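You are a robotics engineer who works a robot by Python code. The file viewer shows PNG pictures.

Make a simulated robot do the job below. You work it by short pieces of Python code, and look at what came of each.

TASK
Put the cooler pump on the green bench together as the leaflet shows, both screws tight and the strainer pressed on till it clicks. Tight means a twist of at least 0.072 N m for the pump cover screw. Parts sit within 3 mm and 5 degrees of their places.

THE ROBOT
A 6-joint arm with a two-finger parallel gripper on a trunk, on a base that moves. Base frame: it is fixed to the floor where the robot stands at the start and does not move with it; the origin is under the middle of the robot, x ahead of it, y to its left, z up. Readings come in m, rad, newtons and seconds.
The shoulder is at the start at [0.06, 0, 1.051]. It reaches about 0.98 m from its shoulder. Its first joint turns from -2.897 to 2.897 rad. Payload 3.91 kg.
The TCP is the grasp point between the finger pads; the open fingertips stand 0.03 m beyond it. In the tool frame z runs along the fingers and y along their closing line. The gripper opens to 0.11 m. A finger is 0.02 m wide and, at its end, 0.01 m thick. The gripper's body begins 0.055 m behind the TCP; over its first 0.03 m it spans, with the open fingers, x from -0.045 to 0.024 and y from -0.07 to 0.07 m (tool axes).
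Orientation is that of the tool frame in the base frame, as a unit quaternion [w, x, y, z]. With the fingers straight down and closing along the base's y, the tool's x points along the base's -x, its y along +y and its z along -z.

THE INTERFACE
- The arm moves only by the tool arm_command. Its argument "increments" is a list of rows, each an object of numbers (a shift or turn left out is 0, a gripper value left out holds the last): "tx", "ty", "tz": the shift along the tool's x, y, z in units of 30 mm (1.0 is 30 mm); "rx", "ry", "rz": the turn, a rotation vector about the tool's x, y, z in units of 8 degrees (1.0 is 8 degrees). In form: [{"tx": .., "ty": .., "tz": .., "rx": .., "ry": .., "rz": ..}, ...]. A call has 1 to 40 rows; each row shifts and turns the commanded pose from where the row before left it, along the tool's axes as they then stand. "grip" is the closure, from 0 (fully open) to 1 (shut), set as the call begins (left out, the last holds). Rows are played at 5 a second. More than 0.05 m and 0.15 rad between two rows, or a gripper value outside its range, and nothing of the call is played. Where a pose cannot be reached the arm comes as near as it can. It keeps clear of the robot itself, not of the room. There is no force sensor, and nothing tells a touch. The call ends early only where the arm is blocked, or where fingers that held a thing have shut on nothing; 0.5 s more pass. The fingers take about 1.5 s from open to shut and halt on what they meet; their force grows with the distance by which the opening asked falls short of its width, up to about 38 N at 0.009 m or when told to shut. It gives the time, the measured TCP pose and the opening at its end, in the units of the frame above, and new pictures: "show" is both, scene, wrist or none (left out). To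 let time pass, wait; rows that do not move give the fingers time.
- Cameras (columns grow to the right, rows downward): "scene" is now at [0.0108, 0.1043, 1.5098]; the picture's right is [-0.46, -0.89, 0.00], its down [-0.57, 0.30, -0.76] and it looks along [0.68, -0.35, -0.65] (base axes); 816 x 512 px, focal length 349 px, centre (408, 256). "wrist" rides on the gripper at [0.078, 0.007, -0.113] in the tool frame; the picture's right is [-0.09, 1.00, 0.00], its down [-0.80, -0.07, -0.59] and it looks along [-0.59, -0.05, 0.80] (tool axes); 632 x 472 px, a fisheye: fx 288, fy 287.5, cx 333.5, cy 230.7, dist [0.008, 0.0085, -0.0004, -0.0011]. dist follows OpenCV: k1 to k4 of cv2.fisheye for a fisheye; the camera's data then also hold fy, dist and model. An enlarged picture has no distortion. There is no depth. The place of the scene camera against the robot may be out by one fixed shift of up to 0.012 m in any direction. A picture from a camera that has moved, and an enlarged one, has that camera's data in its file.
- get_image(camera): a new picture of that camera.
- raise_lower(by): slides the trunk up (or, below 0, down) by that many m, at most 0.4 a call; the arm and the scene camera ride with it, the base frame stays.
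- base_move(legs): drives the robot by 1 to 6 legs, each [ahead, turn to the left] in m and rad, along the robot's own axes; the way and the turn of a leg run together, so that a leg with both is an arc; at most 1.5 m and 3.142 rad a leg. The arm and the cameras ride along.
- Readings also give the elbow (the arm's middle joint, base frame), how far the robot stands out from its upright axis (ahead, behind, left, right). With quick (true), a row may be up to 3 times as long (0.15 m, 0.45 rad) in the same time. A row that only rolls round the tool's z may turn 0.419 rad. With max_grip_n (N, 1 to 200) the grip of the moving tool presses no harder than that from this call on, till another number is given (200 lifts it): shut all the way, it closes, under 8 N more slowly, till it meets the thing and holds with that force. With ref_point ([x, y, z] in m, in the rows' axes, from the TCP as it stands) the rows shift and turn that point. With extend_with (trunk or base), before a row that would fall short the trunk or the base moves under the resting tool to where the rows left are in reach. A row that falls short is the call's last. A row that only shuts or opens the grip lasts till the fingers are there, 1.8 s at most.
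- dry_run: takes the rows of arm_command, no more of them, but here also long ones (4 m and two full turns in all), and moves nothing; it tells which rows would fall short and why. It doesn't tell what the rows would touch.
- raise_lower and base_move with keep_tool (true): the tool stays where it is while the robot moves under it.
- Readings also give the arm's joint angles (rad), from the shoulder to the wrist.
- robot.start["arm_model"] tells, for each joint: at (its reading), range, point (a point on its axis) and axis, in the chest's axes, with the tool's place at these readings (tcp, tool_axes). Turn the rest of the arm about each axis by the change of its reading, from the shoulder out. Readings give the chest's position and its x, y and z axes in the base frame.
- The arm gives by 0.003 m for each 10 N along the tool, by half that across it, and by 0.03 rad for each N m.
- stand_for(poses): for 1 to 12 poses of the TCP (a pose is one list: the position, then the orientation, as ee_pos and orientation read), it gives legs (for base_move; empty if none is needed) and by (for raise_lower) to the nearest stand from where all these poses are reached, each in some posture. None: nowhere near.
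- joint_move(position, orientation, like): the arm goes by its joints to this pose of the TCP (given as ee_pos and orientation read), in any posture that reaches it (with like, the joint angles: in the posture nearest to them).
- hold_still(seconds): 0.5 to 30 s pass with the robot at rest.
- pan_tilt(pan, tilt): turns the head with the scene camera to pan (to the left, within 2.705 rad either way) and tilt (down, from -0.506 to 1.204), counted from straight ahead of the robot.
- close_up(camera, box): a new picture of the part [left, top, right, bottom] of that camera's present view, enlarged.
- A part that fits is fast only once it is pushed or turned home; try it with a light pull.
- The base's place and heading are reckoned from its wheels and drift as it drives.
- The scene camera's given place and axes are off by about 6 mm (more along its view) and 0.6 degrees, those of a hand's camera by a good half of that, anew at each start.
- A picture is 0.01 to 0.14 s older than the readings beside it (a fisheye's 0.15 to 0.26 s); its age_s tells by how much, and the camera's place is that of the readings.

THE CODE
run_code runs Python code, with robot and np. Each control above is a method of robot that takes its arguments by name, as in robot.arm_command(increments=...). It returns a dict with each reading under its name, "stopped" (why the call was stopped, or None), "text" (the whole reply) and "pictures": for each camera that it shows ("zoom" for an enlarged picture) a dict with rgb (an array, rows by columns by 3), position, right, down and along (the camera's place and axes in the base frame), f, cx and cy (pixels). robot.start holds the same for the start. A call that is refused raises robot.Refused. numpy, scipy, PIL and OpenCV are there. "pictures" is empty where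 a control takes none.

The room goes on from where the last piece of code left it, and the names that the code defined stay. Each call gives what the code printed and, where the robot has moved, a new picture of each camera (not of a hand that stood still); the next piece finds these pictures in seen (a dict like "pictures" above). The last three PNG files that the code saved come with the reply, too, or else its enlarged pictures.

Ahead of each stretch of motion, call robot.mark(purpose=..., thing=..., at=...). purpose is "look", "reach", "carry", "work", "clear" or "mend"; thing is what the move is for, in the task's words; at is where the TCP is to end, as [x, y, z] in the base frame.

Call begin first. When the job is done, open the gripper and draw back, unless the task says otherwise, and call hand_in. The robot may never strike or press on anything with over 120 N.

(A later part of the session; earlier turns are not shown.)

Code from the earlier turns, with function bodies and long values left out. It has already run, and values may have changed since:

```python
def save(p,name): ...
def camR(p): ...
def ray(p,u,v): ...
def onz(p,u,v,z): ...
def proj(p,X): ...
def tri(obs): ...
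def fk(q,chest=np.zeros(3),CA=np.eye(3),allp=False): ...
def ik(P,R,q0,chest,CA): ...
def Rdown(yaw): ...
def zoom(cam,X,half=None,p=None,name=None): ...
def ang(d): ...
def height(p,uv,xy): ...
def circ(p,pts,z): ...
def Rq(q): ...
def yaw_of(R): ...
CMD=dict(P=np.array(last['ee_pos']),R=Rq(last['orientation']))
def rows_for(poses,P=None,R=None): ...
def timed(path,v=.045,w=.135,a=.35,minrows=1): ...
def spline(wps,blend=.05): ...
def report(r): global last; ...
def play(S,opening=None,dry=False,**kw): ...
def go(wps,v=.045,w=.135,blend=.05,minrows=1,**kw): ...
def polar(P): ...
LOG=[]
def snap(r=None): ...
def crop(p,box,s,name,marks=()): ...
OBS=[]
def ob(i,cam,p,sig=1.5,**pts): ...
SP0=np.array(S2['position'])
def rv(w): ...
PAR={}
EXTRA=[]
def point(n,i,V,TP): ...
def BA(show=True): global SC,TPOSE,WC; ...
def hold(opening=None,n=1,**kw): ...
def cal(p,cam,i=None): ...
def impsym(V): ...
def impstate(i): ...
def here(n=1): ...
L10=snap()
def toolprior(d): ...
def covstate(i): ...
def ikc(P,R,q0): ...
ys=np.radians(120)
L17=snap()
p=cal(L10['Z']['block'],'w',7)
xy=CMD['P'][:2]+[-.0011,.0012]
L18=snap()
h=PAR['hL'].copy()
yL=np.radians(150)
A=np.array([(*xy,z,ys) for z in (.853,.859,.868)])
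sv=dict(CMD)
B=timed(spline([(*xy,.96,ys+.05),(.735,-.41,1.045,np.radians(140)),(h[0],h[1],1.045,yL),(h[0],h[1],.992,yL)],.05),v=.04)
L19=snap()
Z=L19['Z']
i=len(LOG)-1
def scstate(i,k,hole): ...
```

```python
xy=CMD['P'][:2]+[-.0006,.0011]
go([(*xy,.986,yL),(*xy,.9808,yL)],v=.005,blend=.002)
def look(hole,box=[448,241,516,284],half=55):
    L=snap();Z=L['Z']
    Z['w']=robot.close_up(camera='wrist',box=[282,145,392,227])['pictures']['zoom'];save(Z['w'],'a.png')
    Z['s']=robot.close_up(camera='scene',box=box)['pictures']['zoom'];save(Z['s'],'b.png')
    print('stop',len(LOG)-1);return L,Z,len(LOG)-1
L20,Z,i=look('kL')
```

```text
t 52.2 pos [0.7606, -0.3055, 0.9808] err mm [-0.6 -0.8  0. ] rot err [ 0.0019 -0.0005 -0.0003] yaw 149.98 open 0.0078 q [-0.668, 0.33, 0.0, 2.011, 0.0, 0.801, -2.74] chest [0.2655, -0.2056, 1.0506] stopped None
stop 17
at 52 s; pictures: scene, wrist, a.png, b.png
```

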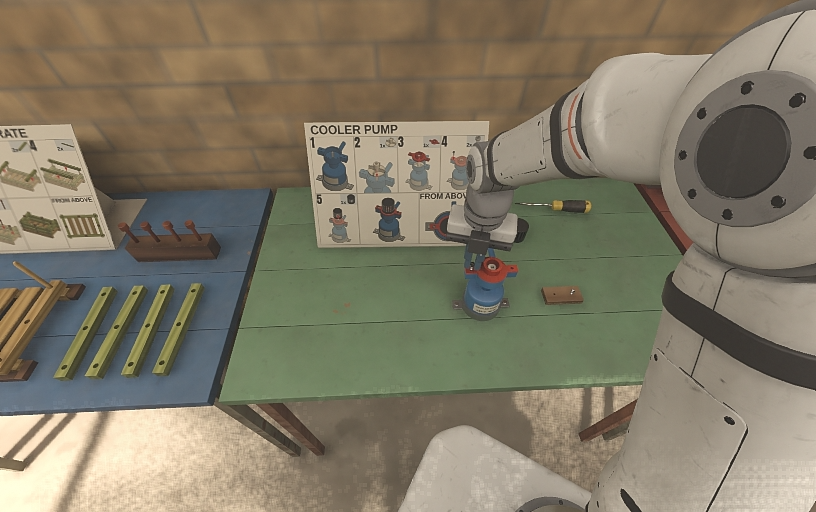

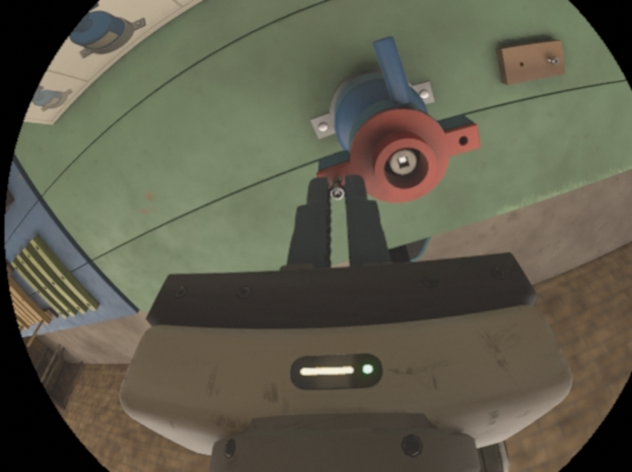

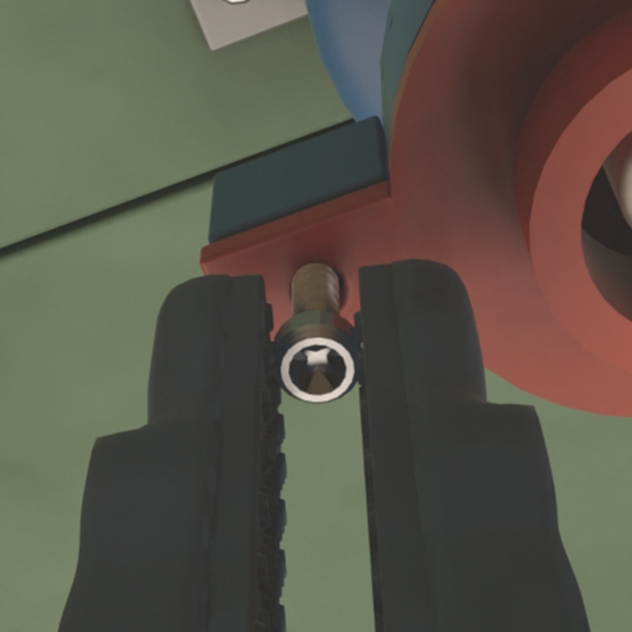

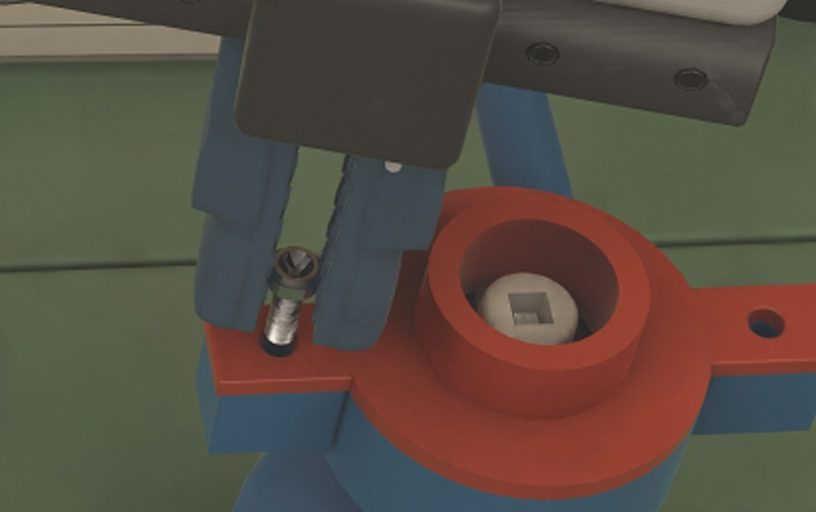

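```python
ob(16,'w',L19['Z']['w'],eLB=(236.5,277),eLi=(414,211))
ob(16,'s',L19['Z']['s'],eLB=(206.5,308))
ob(i,'w',Z['w'],eLB=(201.5,262),eLi=(390,194),t_head1=(317.5,369.5))
ob(i,'s',Z['s'],kR=(765.5,322.5),hubS=(530.5,308),t_head1=(297.5,262.5),t_tip1=(280.5,337))
Z['w2']=zoom('wrist',PAR['shaft'],half=80,p=L20['W'],name='c.png')
EXTRA.append(lambda V:[(V['eLi'][2]-V['kL'][2])/.0002])
BA(show=['kL']);scstate(i,1,'kL')
```

```text
rms 0.5 big [(1, 'w', 'f_pf', array([-0. ,  2.3])), (4, 'w', 't_hub2', array([ 2.4, -0.1]))]
kL [ 0.7612 -0.3055  0.9369] [0.26 0.24 0.67]
true-cmd [-0.428  -0.4764 -0.67  ] tip-hole [ 0.968  -0.7166 -0.0514] head-hole [ 1.2476 -0.6874 19.8698] len 0.01992320318951927
at 52 s; pictures: c.png
```

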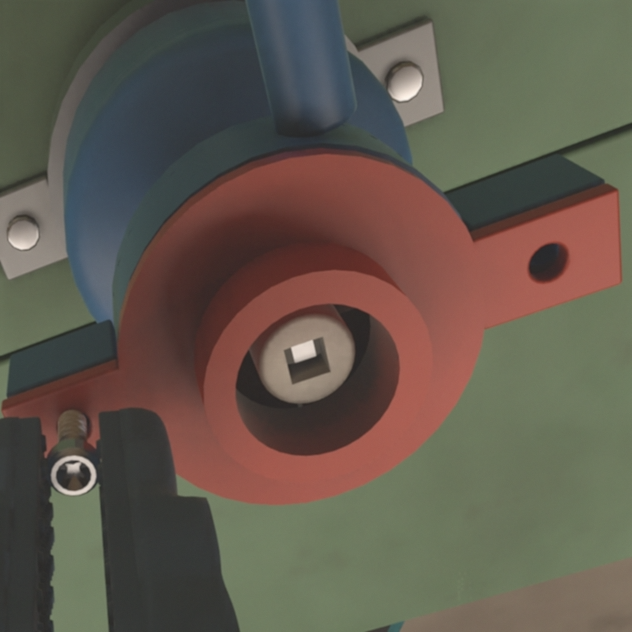

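```python
ob(i,'w',Z['w2'],kR=(549,262.5),hubS=(307.5,360),boltR=(405,82))
xy=CMD['P'][:2]+[-.0007,.0005]
play(np.array([(*xy,.9809,yL)]))
L21,Z,i=look('kL')
```

```text
t 52.5 pos [0.7606, -0.3055, 0.9808] err mm [ 0.1 -1.3 -0.1] rot err [ 0.0019 -0.0005 -0.0003] yaw 149.98 open 0.0078 q [-0.668, 0.33, 0.0, 2.011, 0.0, 0.801, -2.74] chest [0.2655, -0.2056, 1.0506] stopped None
stop 18
at 53 s; pictures: scene, wrist, a.png, b.png
```

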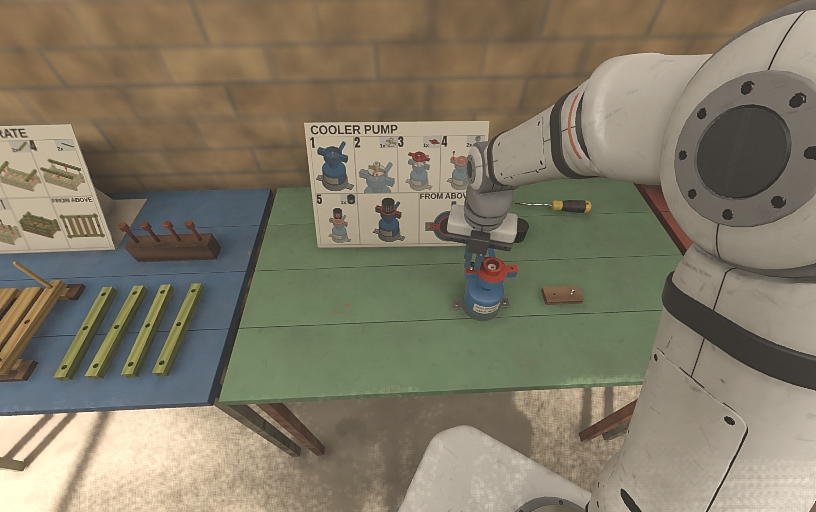

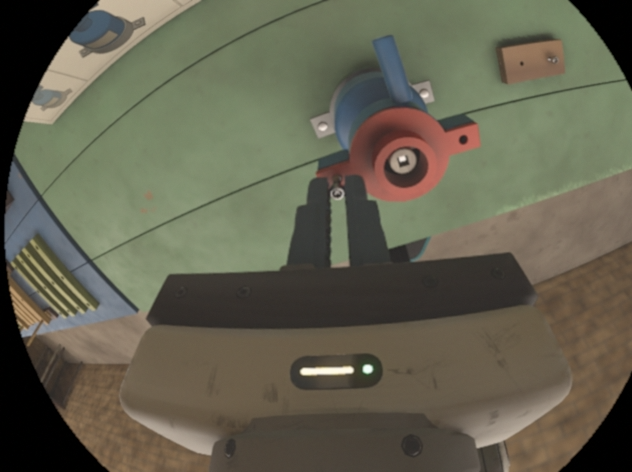

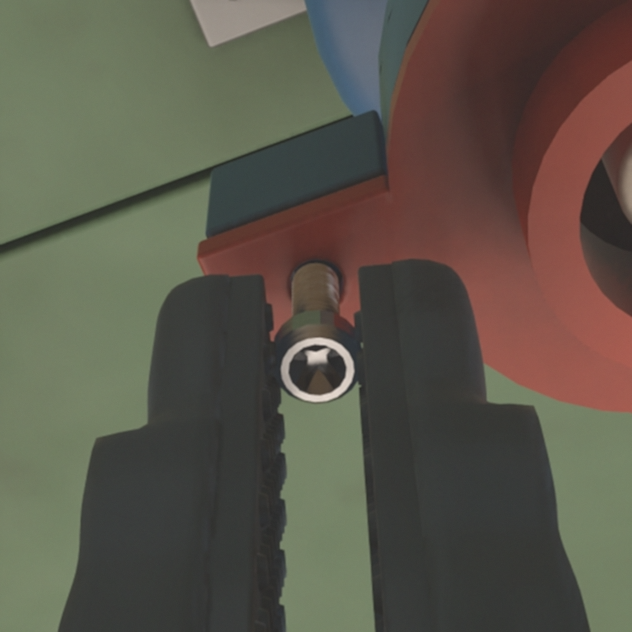

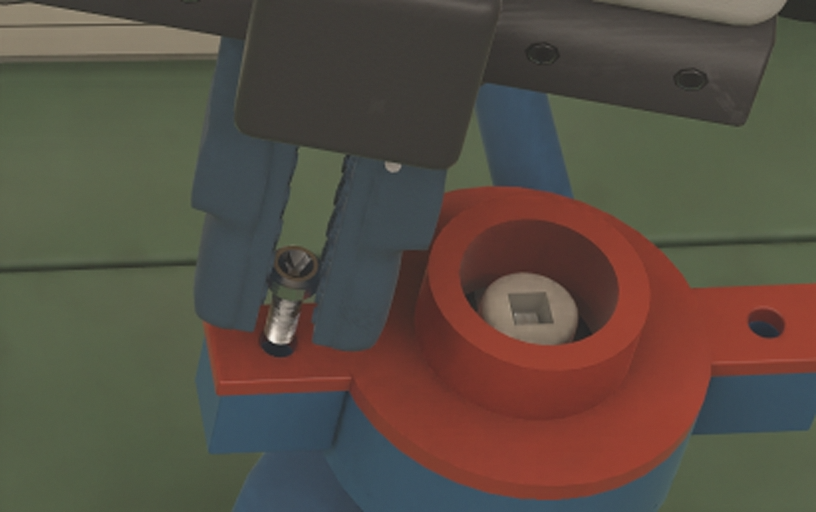

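```python
LOG.pop();L21,Z,i=look('kL')
print(L21['W']['position'],L20['W']['position'])
crop(Z['s'],(240,290,320,370),8,'c.png')
```

```text
stop 18
[ 0.8243 -0.3505  1.0937] [ 0.8244 -0.3506  1.0937]
at 53 s; pictures: a.png, b.png, c.png
```

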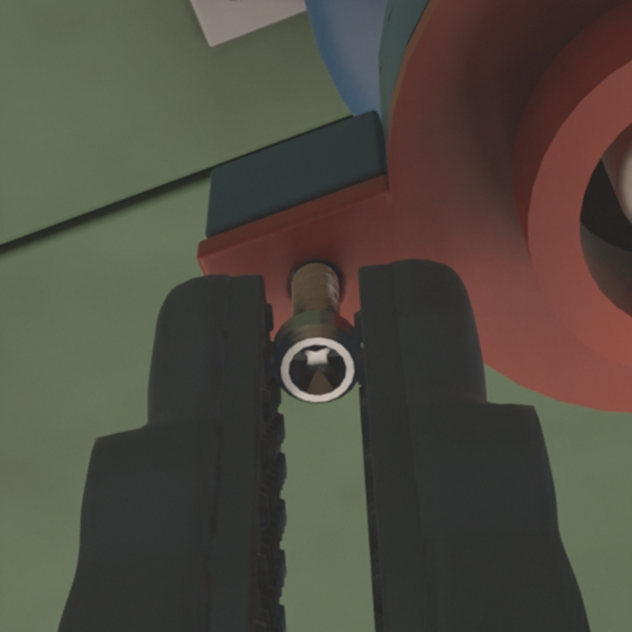

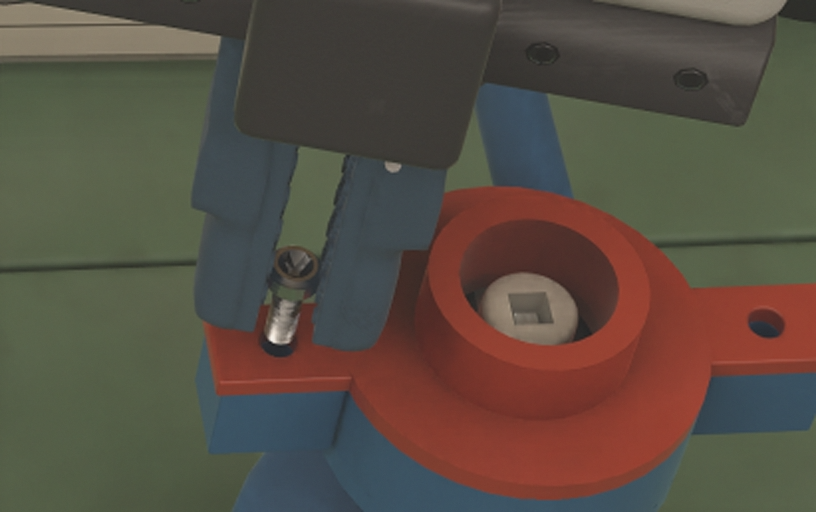

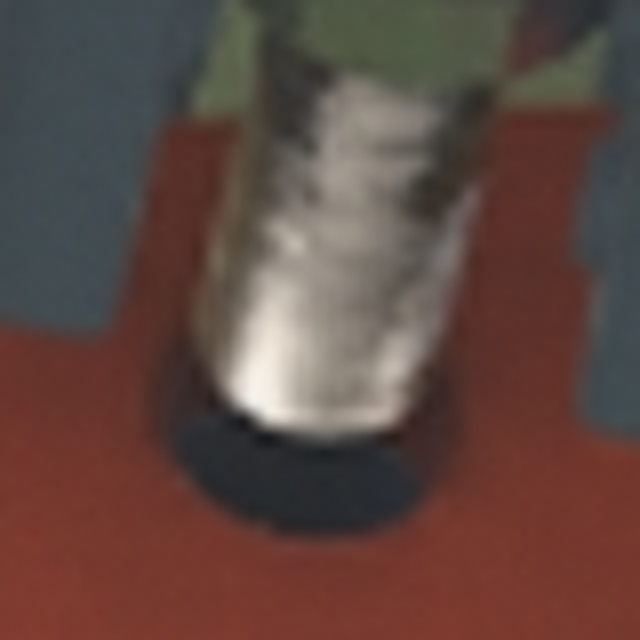

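```python
OBS[:]=[o for o in OBS if o[0]!=17]
ob(i,'w',Z['w'],eLB=(198.5,257),eLi=(387.5,189),t_head1=(317.5,369.5),kL=(316.5,285.5))
ob(i,'s',Z['s'],kL=(278,341.5),kR=(765.5,322.5),hubS=(530.5,308),t_head1=(297,262.5),t_tip1=(280.7,334.5))
BA(show=['kL','t_tip1','t_head1']);scstate(i,1,'kL')
```

```text
rms 0.49 big [(1, 'w', 'f_pf', array([-0. ,  2.3])), (4, 'w', 't_hub2', array([ 2.4, -0.1]))]
kL [ 0.7613 -0.3056  0.9368] [0.24 0.22 0.65]
t_head1 [0.002  0.0001 0.0233] [0.24 0.13 0.66]
t_tip1 [0.0018 0.0002 0.043 ] [0.28 0.2  0.71]
true-cmd [-0.0064 -0.8802 -0.3724] tip-hole [ 0.7094 -0.6277  0.7269] head-hole [ 0.8873 -0.5552 20.4382] len 0.01971223803914758
at 53 s; pictures: none, as the robot has not moved
```

```python
play(np.array([(*xy,z,yL) for z in (.9802,.979,.978,.978)]))
L22,Z,i=look('kL')
```

```text
t 53.4 pos [0.7626, -0.3039, 0.9784] err mm [2.1 0.3 0.4] rot err [ 0.0005  0.0019 -0.0003] yaw 149.98 open 0.0078 q [-0.67, 0.333, 0.0, 2.012, 0.0, 0.796, -2.738] chest [0.2655, -0.2056, 1.0506] stopped None
stop 19
at 53 s; pictures: scene, wrist, a.png, b.png
```

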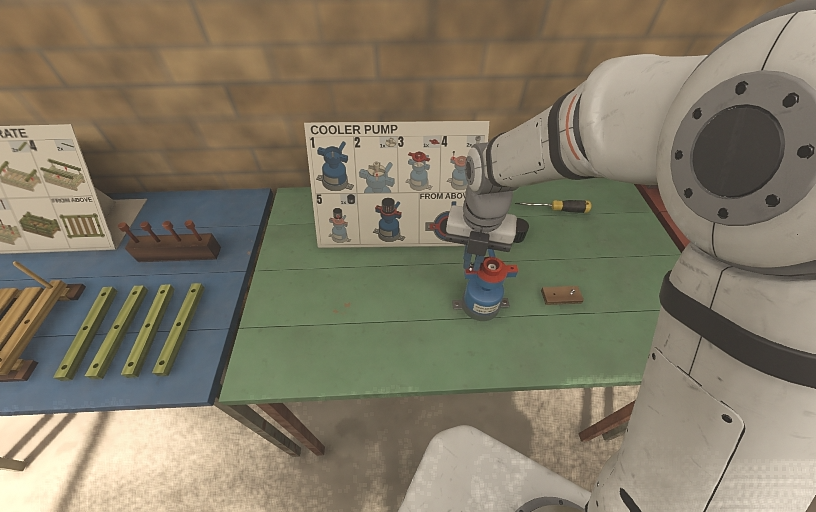

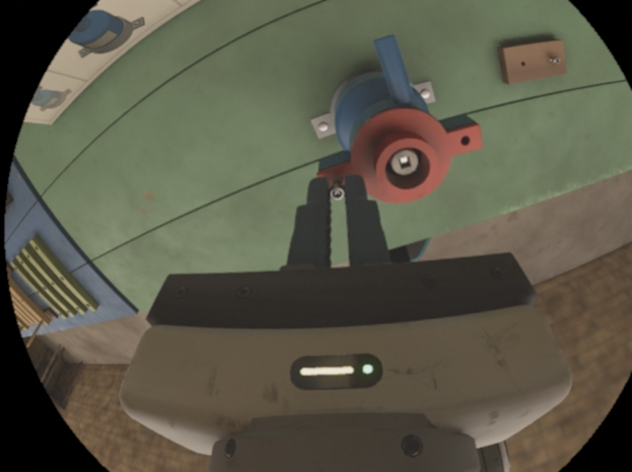

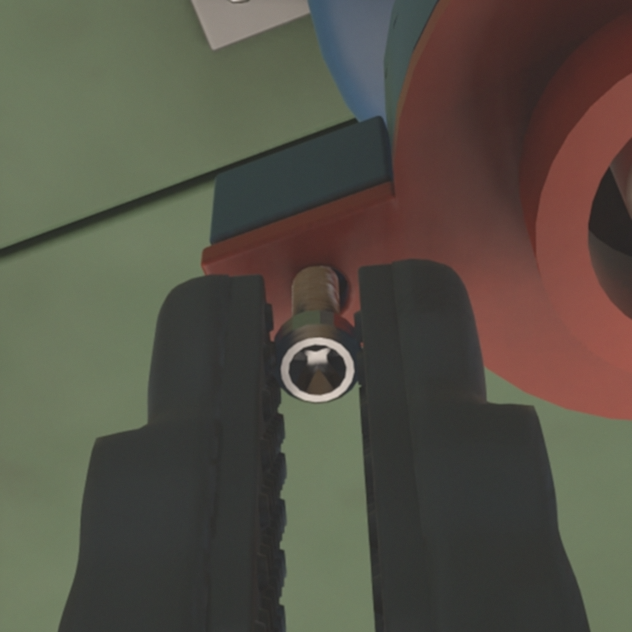

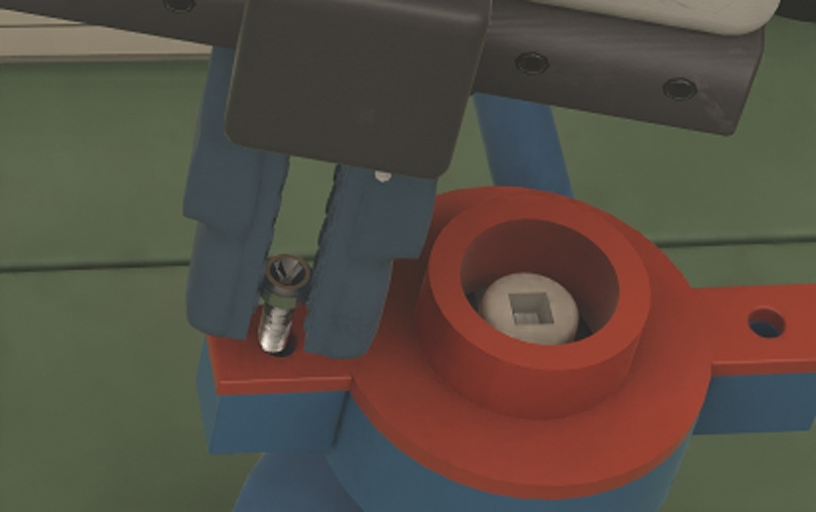

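```python
ob(i,'w',Z['w'],eLB=(203,262.5),eLi=(393.5,194.5),t_head1=(317.5,369.5))
ob(i,'s',Z['s'],kR=(766,322.5),hubS=(531,308),t_head1=(288.5,271.5))
BA(show=['kL']);scstate(i,1,'kL')
P,R=TPOSE[i];print(proj(cal(Z['s'],'s'),P+R@PAR['t_tip1']))
crop(Z['s'],(240,290,320,370),8,'a.png');crop(Z['w'],(265,240,365,340),7,'b.png')
```

```text
rms 0.49 big [(1, 'w', 'f_pf', array([-0. ,  2.3])), (4, 'w', 't_hub2', array([ 2.4, -0.1]))]
kL [ 0.7613 -0.3055  0.9368] [0.22 0.21 0.64]
true-cmd [ 0.2825 -0.0206  0.4051] tip-hole [ 0.7653  0.0993 -1.5183] head-hole [ 1.0006  0.26   18.1591] len 0.019679441849869583
[[274.813  343.4836]]
at 53 s; pictures: a.png, b.png
```

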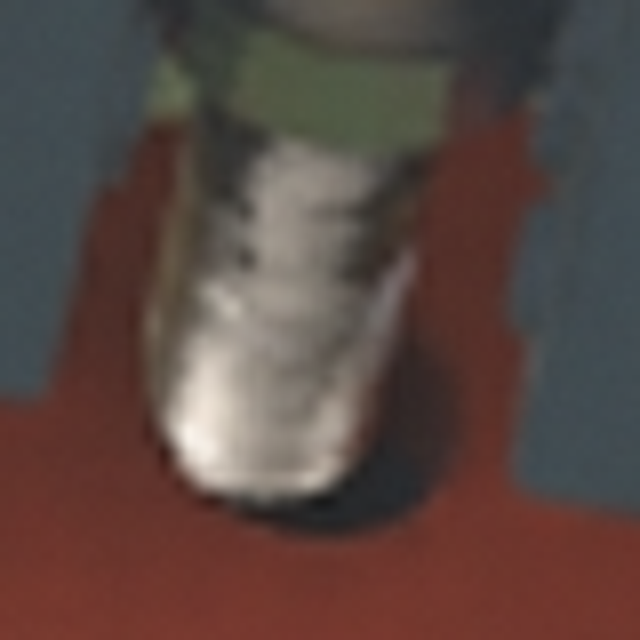

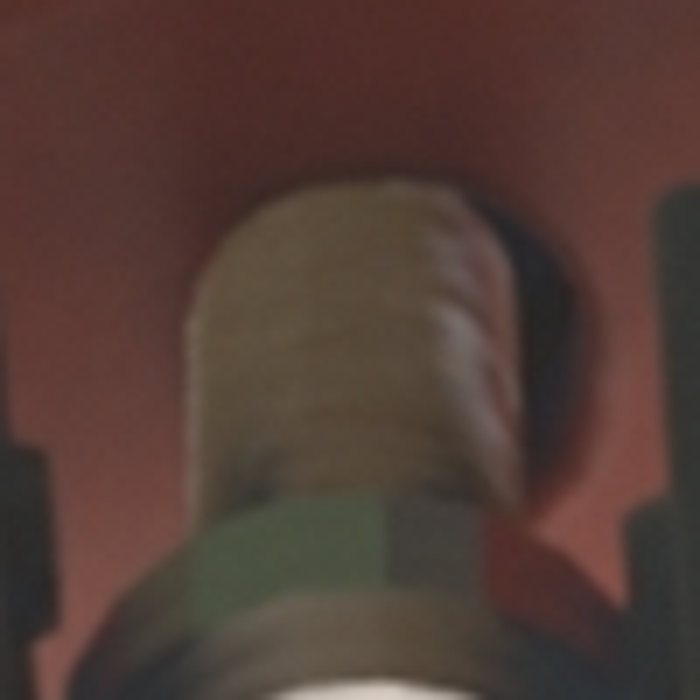

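```python
xy=xy+[-.0005,-.0001]
play(np.array([(*xy,z,yL) for z in (.9775,.976,.9743,.9728,.9728)]))
L23,Z,i=look('kL');L23['contact']=True
```

```text
t 54.6 pos [0.7607, -0.3045, 0.9738] err mm [ 0.7 -0.2  1. ] rot err [-0.0005 -0.0019 -0.0003] yaw 149.98 open 0.0078 q [-0.668, 0.339, 0.0, 2.025, 0.0, 0.778, -2.74] chest [0.2658, -0.2057, 1.0507] stopped None
stop 20
at 55 s; pictures: scene, wrist, a.png, b.png
```

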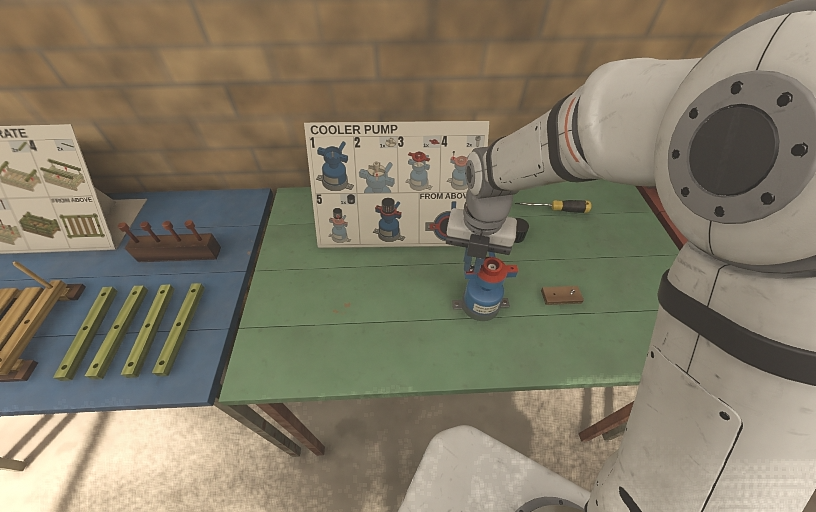

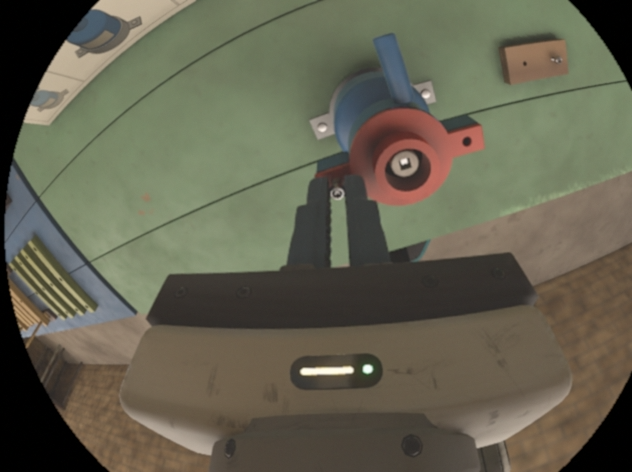

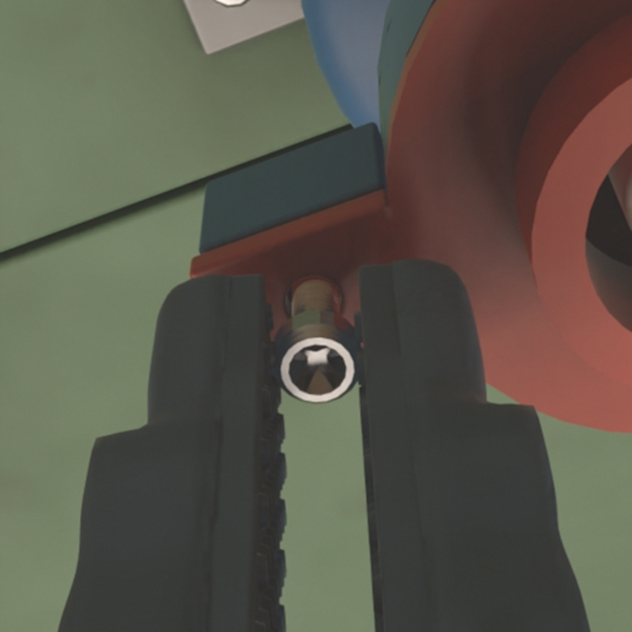

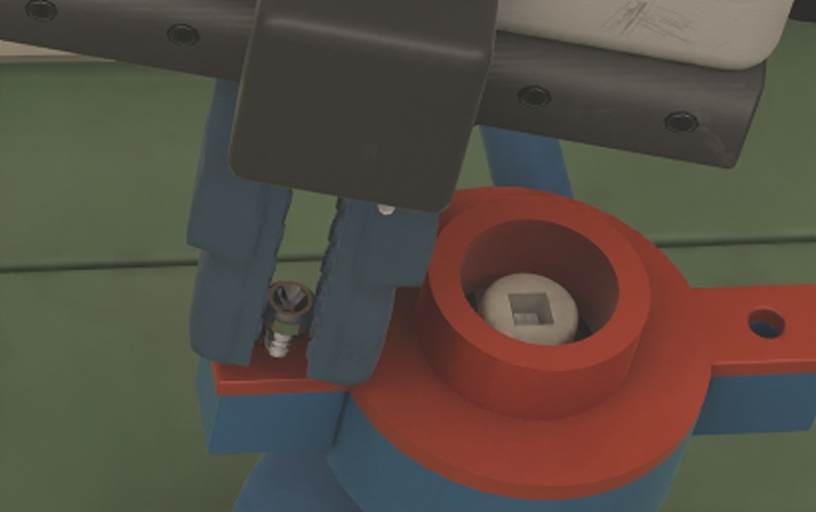

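```python
ob(i,'w',Z['w'],eLB=(191,272.5),eLi=(386,203),t_head1=(317.5,369.5))
ob(i,'s',Z['s'],kR=(766,323),hubS=(531,309),t_head1=(291.5,297.5),t_b1=(680.5,122),t_b2=(534,97),t_b3=(183,34.5),t_b4=(40,9))
ob(19,'s',L22['Z']['s'],t_b1=(679,89),t_b2=(532,62.5));ob(18,'s',L21['Z']['s'],t_b1=(690,79.5),t_b2=(542.5,53.5));ob(16,'s',L19['Z']['s'],t_b1=(715.5,20.5))
ob(14,'s',L17['Z']['s'],t_b2=(696,89));ob(15,'s',L18['Z']['s'],t_b2=(650,163.5),t_b1=(766,236),sR=(614.5,265),bFL=(306,399));ob(15,'w',L18['Z']['w'],bFL=(354,465))
for k,v in dict(t_b1=(-.0236,.0456,-.0645),t_b2=(-.0236,.025,-.0645),t_b3=(-.0236,-.025,-.0645),t_b4=(-.0236,-.0456,-.0645)).items(): PAR[k]=np.array(v)
BA(show=['kL','t_b1','t_b2','t_1','t_2','t_head1']);scstate(i,1,'kL')
play(np.array([(*xy,z,yL) for z in (.9712,.9695,.968,.968)]))
L24,Z,i=look('kL');L24['contact']=True
print([(d['S']['position']-SP0).round(4) for d in LOG[-5:]])
```

```text
rms 0.48 big [(1, 'w', 'f_pf', array([-0. ,  2.2])), (4, 'w', 't_hub2', array([ 2.4, -0.1]))]
t_1 [ 0.0234  0.0458 -0.0644] [0.28 0.16 0.58]
t_2 [ 0.0234  0.0251 -0.0644] [0.28 0.13 0.58]
kL [ 0.7615 -0.3055  0.9366] [0.22 0.2  0.63]
t_head1 [0.0017 0.     0.0238] [0.17 0.1  0.6 ]
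t_b1 [-0.0224  0.046  -0.0634] [1.96 0.35 2.27]
t_b2 [-0.0219  0.0254 -0.0629] [1.82 0.25 2.12]
true-cmd [-0.6545 -0.2199  0.6447] tip-hole [-0.8502 -0.0834 -6.6   ] head-hole [-0.6816  0.0545 13.0976] len 0.01969878682881355
t 55.6 pos [0.7599, -0.3049, 0.968] err mm [-0.1 -0.6  0. ] rot err [ 0.      0.     -0.0003] yaw 149.98 open 0.0078 q [-0.668, 0.347, 0.0, 2.026, -0.002, 0.768, -2.74] chest [0.2656, -0.2057, 1.0506] stopped None
stop 21
[array([0.0002, 0.    , 0.    ]), array([0.0002, 0.    , 0.    ]), array([0.0002, 0.    , 0.    ]), array([ 0.0006, -0.0001,  0.    ]), array([ 0.0004, -0.0002,  0.    ])]
at 56 s; pictures: scene, wrist, a.png, b.png
```

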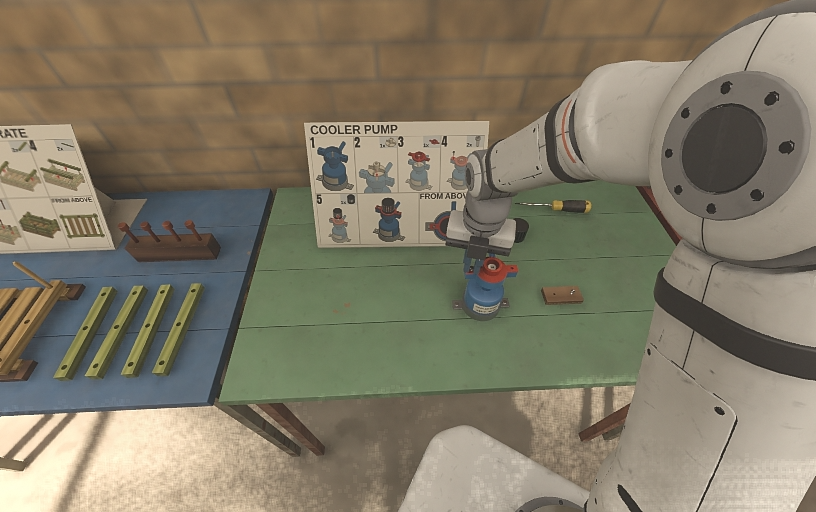

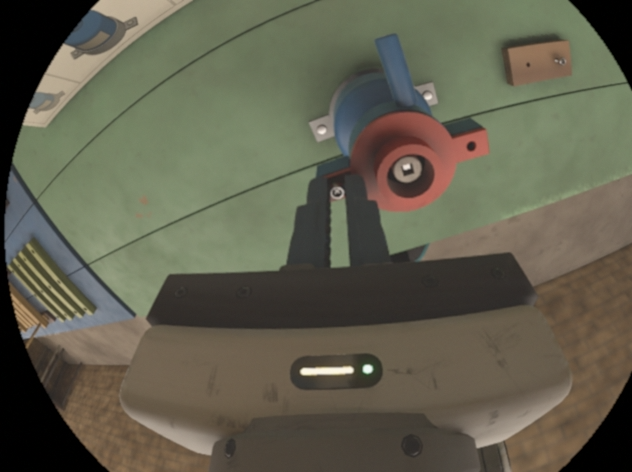

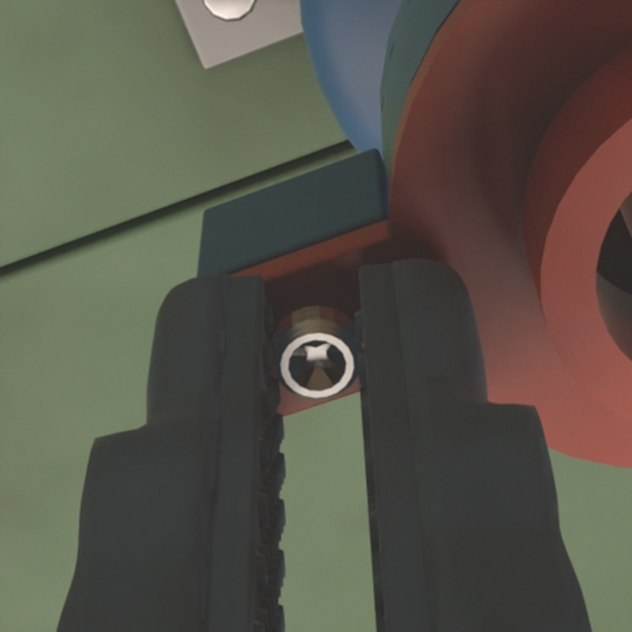

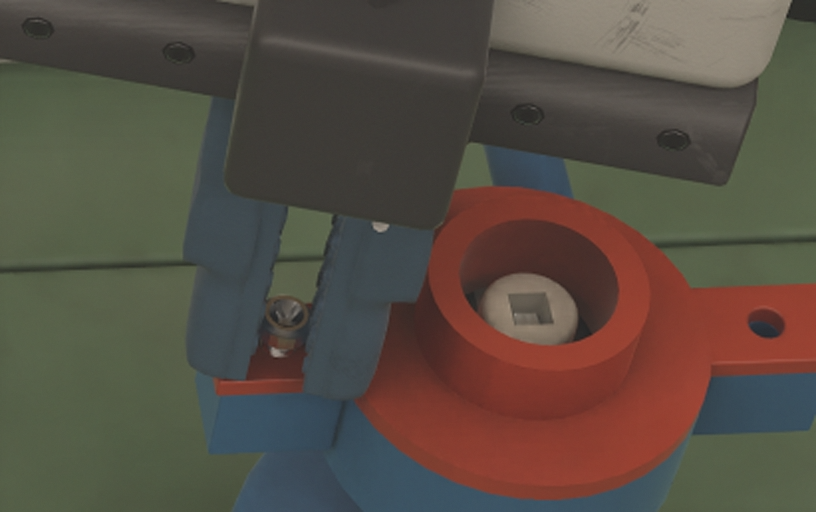

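```python
ob(i,'w',Z['w'],eLi=(389,233))
ob(i,'s',Z['s'],kR=(766,323),hubS=(531,309),t_b1=(673.5,139.5),t_b2=(527,114.5),t_b3=(178,52.5),t_b4=(37.5,27))
BA(show=['kL']);print(TPOSE[i][0],height(cal(Z['s'],'s'),(287.5,312.5),PAR['hL']))
hold(.016,n=2)
L25,Z,i=look('kL')
```

```text
rms 0.48 big [(1, 'w', 'f_pf', array([-0. ,  2.2])), (4, 'w', 't_hub2', array([ 2.4, -0.1]))]
kL [ 0.7615 -0.3055  0.9366] [0.21 0.2  0.63]
[ 0.7601 -0.305   0.9682] (np.float64(0.9442611696327242), np.float64(0.0002608898133863569))
t 56.4 pos [0.7606, -0.3048, 0.9678] err mm [ 0.6 -0.5 -0.2] rot err [ 0.      0.     -0.0003] yaw 149.98 open 0.0158 q [-0.668, 0.346, 0.0, 2.028, -0.002, 0.768, -2.74] chest [0.2655, -0.2056, 1.0507] stopped None
stop 22
at 56 s; pictures: scene, wrist, a.png, b.png
```

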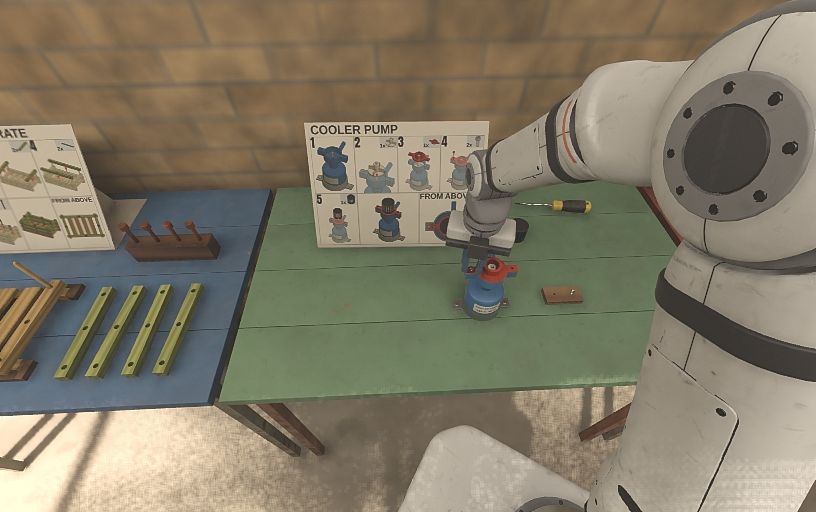

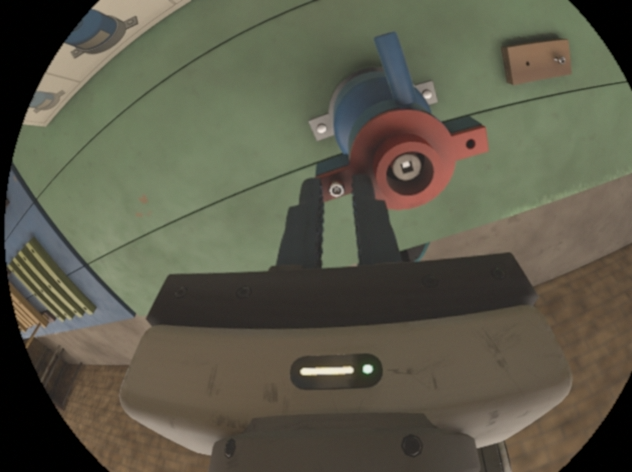

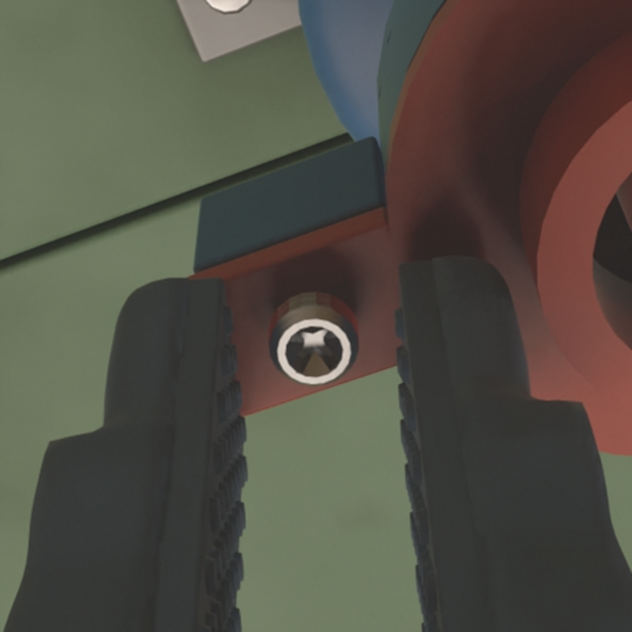

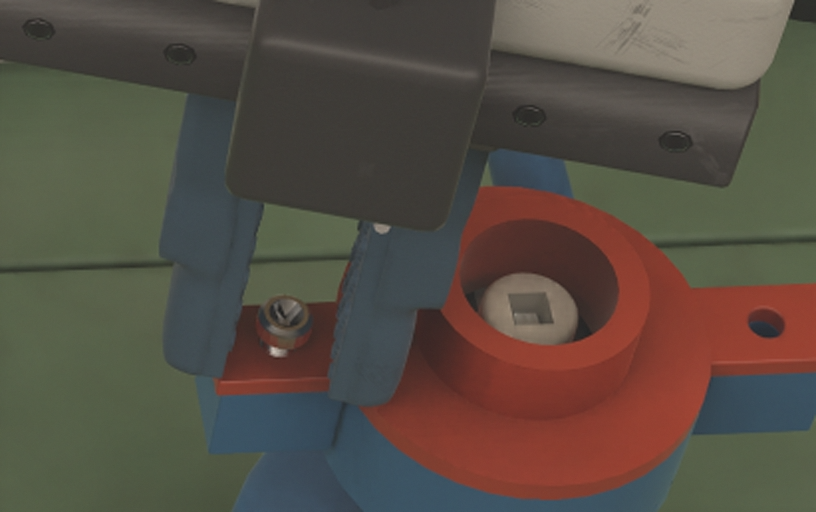

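```python
ob(i,'w',Z['w'],eLi=(386,222),m1=(314,351.5))
ob(i,'s',Z['s'],kR=(766,323),hubS=(531,309),t_b1=(675,141.5),t_b2=(528.5,116),t_b3=(179.5,54),t_b4=(39,28.5),m1=(287,312))
BA(show=['kL','m1','hL']);P,R=TPOSE[i];print(P,R.T@(PAR['m1']-P),P-CMD['P'])
xy=CMD['P'][:2]+(PAR['m1']-P)[:2];print(xy)
robot.mark(purpose='work',thing='first screw',at=[*xy,.969])
play(np.array([(*xy,.9693,yL)]*3))
L26,Z,i=look('kL')
```

```text
rms 0.47 big [(1, 'w', 'f_pf', array([-0. ,  2.2])), (4, 'w', 't_hub2', array([ 2.4, -0.1]))]
hL [ 0.7618 -0.3058  0.9328] [0.26 0.18 0.64]
kL [ 0.7615 -0.3055  0.9365] [0.2  0.19 0.62]
m1 [ 0.7621 -0.3061  0.9438] [0.24 0.23 0.66]
[ 0.7593 -0.3048  0.9688] [ 0.003  -0.0002  0.025 ] [-0.0007 -0.0005  0.0008]
[ 0.7627 -0.3057]
t 57.1 pos [0.7628, -0.3063, 0.97] err mm [ 0.1 -0.6  0.7] rot err [ 0.      0.     -0.0003] yaw 149.98 open 0.0158 q [-0.668, 0.351, 0.0, 2.014, -0.002, 0.777, -2.74] chest [0.2655, -0.2056, 1.0506] stopped None
stop 23
at 57 s; pictures: scene, wrist, a.png, b.png
```

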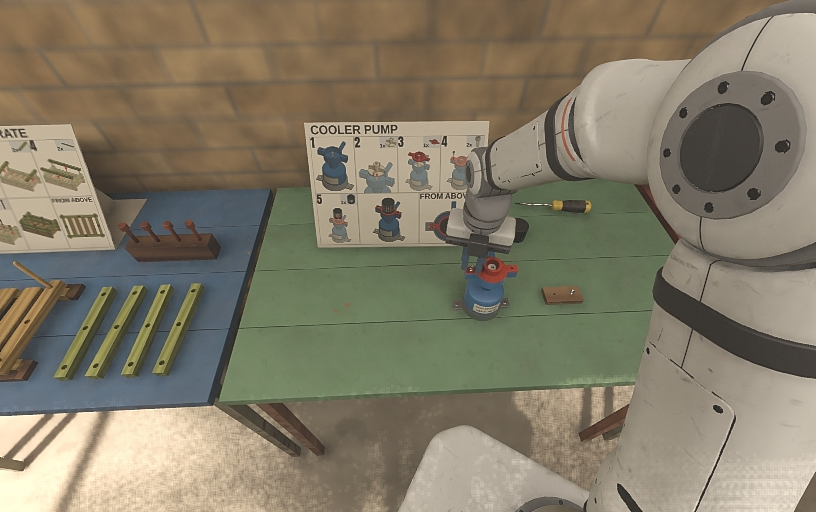

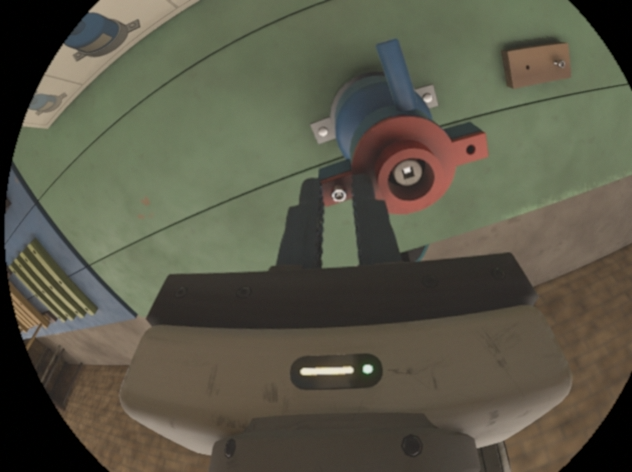

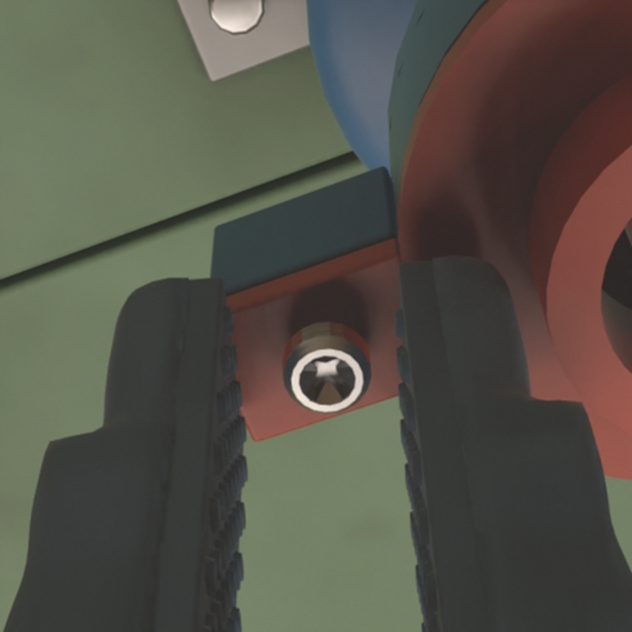

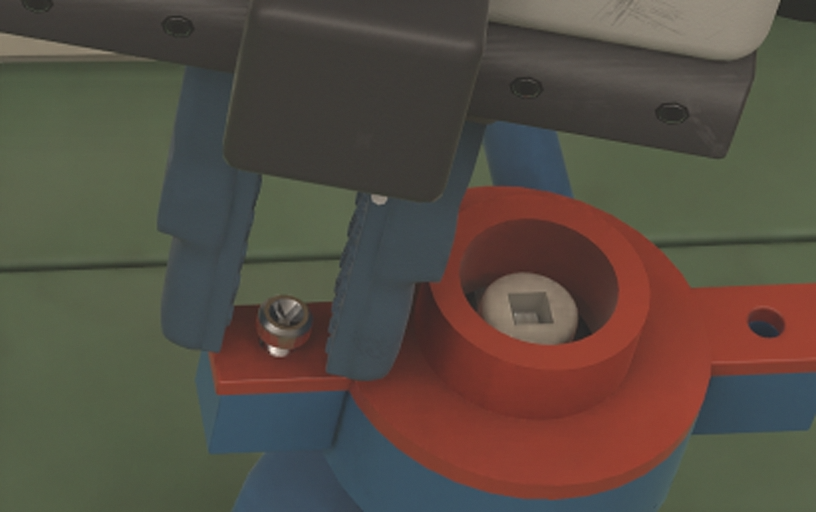

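```python
ob(i,'w',Z['w'],m1=(327,380.5))
ob(i,'s',Z['s'],kR=(765.5,322.5),hubS=(530.5,308),t_b1=(672,114),t_b2=(526,88),t_b3=(177.5,26.5),m1=(287,311.5))
BA(show=['m1']);P,R=TPOSE[i];print(P,R.T@(PAR['m1']-P),P-CMD['P'])
def roll(dy,w=.40,pre=0,post=0,**kw):
    S=timed(np.array([np.r_[CMD['P'],CMD['yaw']],np.r_[CMD['P'],CMD['yaw']+dy]]),w=w,a=.4);S[:,:3]=CMD['P']
    if pre: S=np.vstack([here(pre),S])
    if post: S=np.vstack([S]+[S[-1:]]*post)
    return play(S,**kw)
if abs((R.T@(PAR['m1']-P))[2]-.0255)<.0016 and np.linalg.norm((PAR['m1']-P)[:2])<.0015:
    hold(0.,max_grip_n=20)
    play(np.array([(*xy,.9683,yL)]))
    print(roll(np.radians(-325),dry=True)['text'])
    roll(np.radians(-325),w=.3,post=1)
    L27,Z,i=look('kL');L27['contact']=True
```

```text
rms 0.47 big [(1, 'w', 'f_pf', array([-0. ,  2.2])), (4, 'w', 't_hub2', array([ 2.4, -0.1]))]
m1 [ 0.762  -0.3061  0.9439] [0.21 0.2  0.63]
[ 0.7633 -0.3059  0.9701] [-0.001   0.0008  0.0262] [ 0.0005 -0.0002  0.0008]
t 58.1 pos [0.7625, -0.3063, 0.9705] err mm [-0.2 -0.6  1.2] rot err [-0.0019  0.0005 -0.0003] yaw 149.98 open 0.0077 q [-0.667, 0.353, 0.0, 2.014, -0.002, 0.777, -2.742] chest [0.2655, -0.2056, 1.0507] stopped None
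t 58.5 pos [0.7625, -0.3063, 0.9705] err mm [-0.2 -0.6  2.2] rot err [-0.0024 -0.0014 -0.0003] yaw 149.98 open 0.0077 q [-0.667, 0.351, 0.0, 2.014, -0.003, 0.775, -2.74] chest [0.2654, -0.2057, 1.0507] stopped None
every row is in reach
t 63.1 pos [0.7625, -0.3074, 0.9693] err mm [-0.2 -1.7  1. ] rot err [ 0.004   0.0002 -0.0012] yaw -175.07 open 0.0077 q [-0.667, 0.353, 0.0, 2.016, 0.003, 0.775, 2.929] chest [0.2657, -0.2057, 1.0506] stopped None
stop 24
at 63 s; pictures: scene, wrist, a.png, b.png
```

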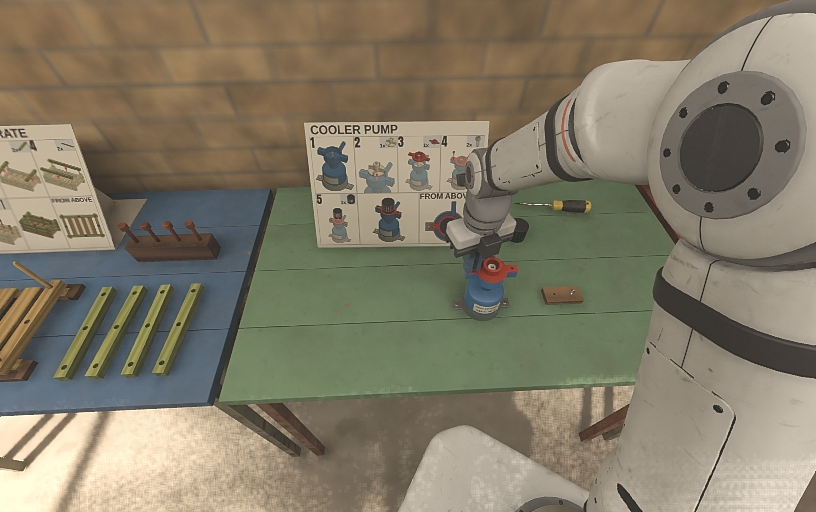

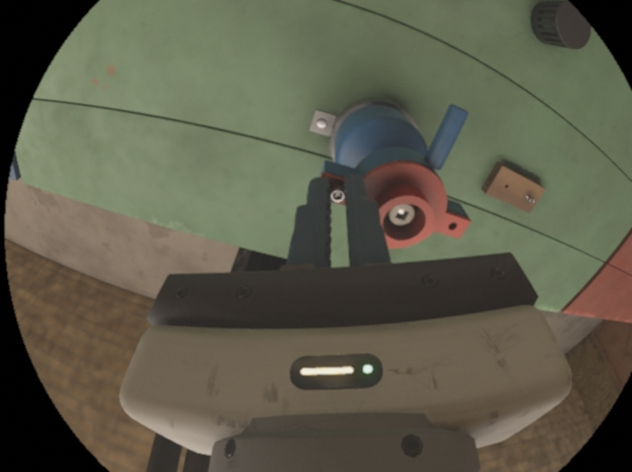

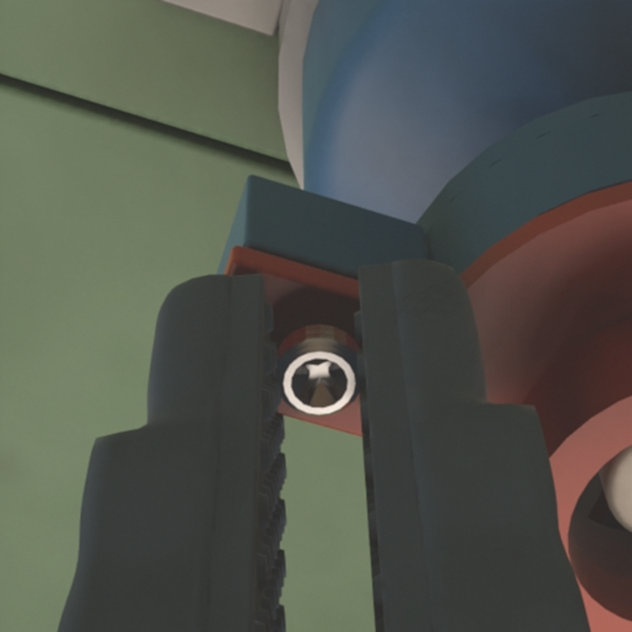

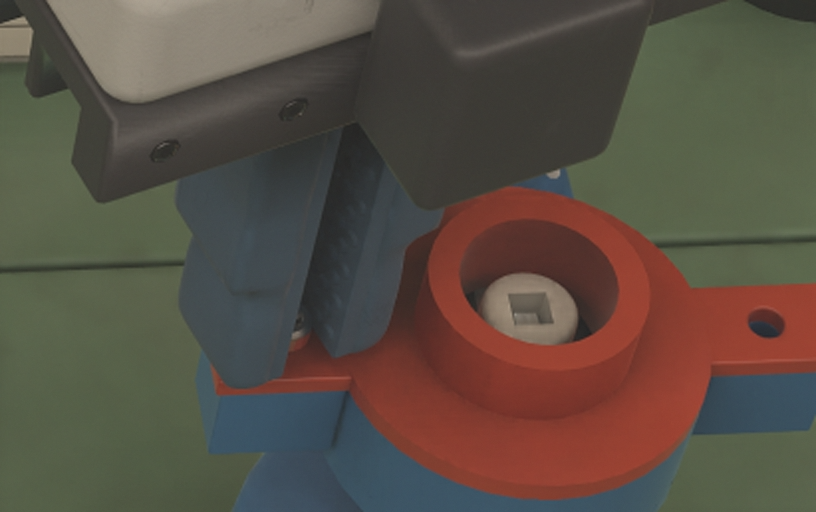

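```python
roll(np.radians(328),opening=.0145,pre=2,post=1)
L28,Z,i=look('kL')
```

```text
t 67.3 pos [0.7638, -0.3059, 0.9685] err mm [ 1.1 -0.2  0.2] rot err [-0.001   0.0044  0.007 ] yaw 153.4 open 0.015 q [-0.668, 0.356, 0.0, 2.014, 0.0, 0.773, -2.803] chest [0.2656, -0.2056, 1.0506] stopped None
stop 25
at 67 s; pictures: scene, wrist, a.png, b.png
```

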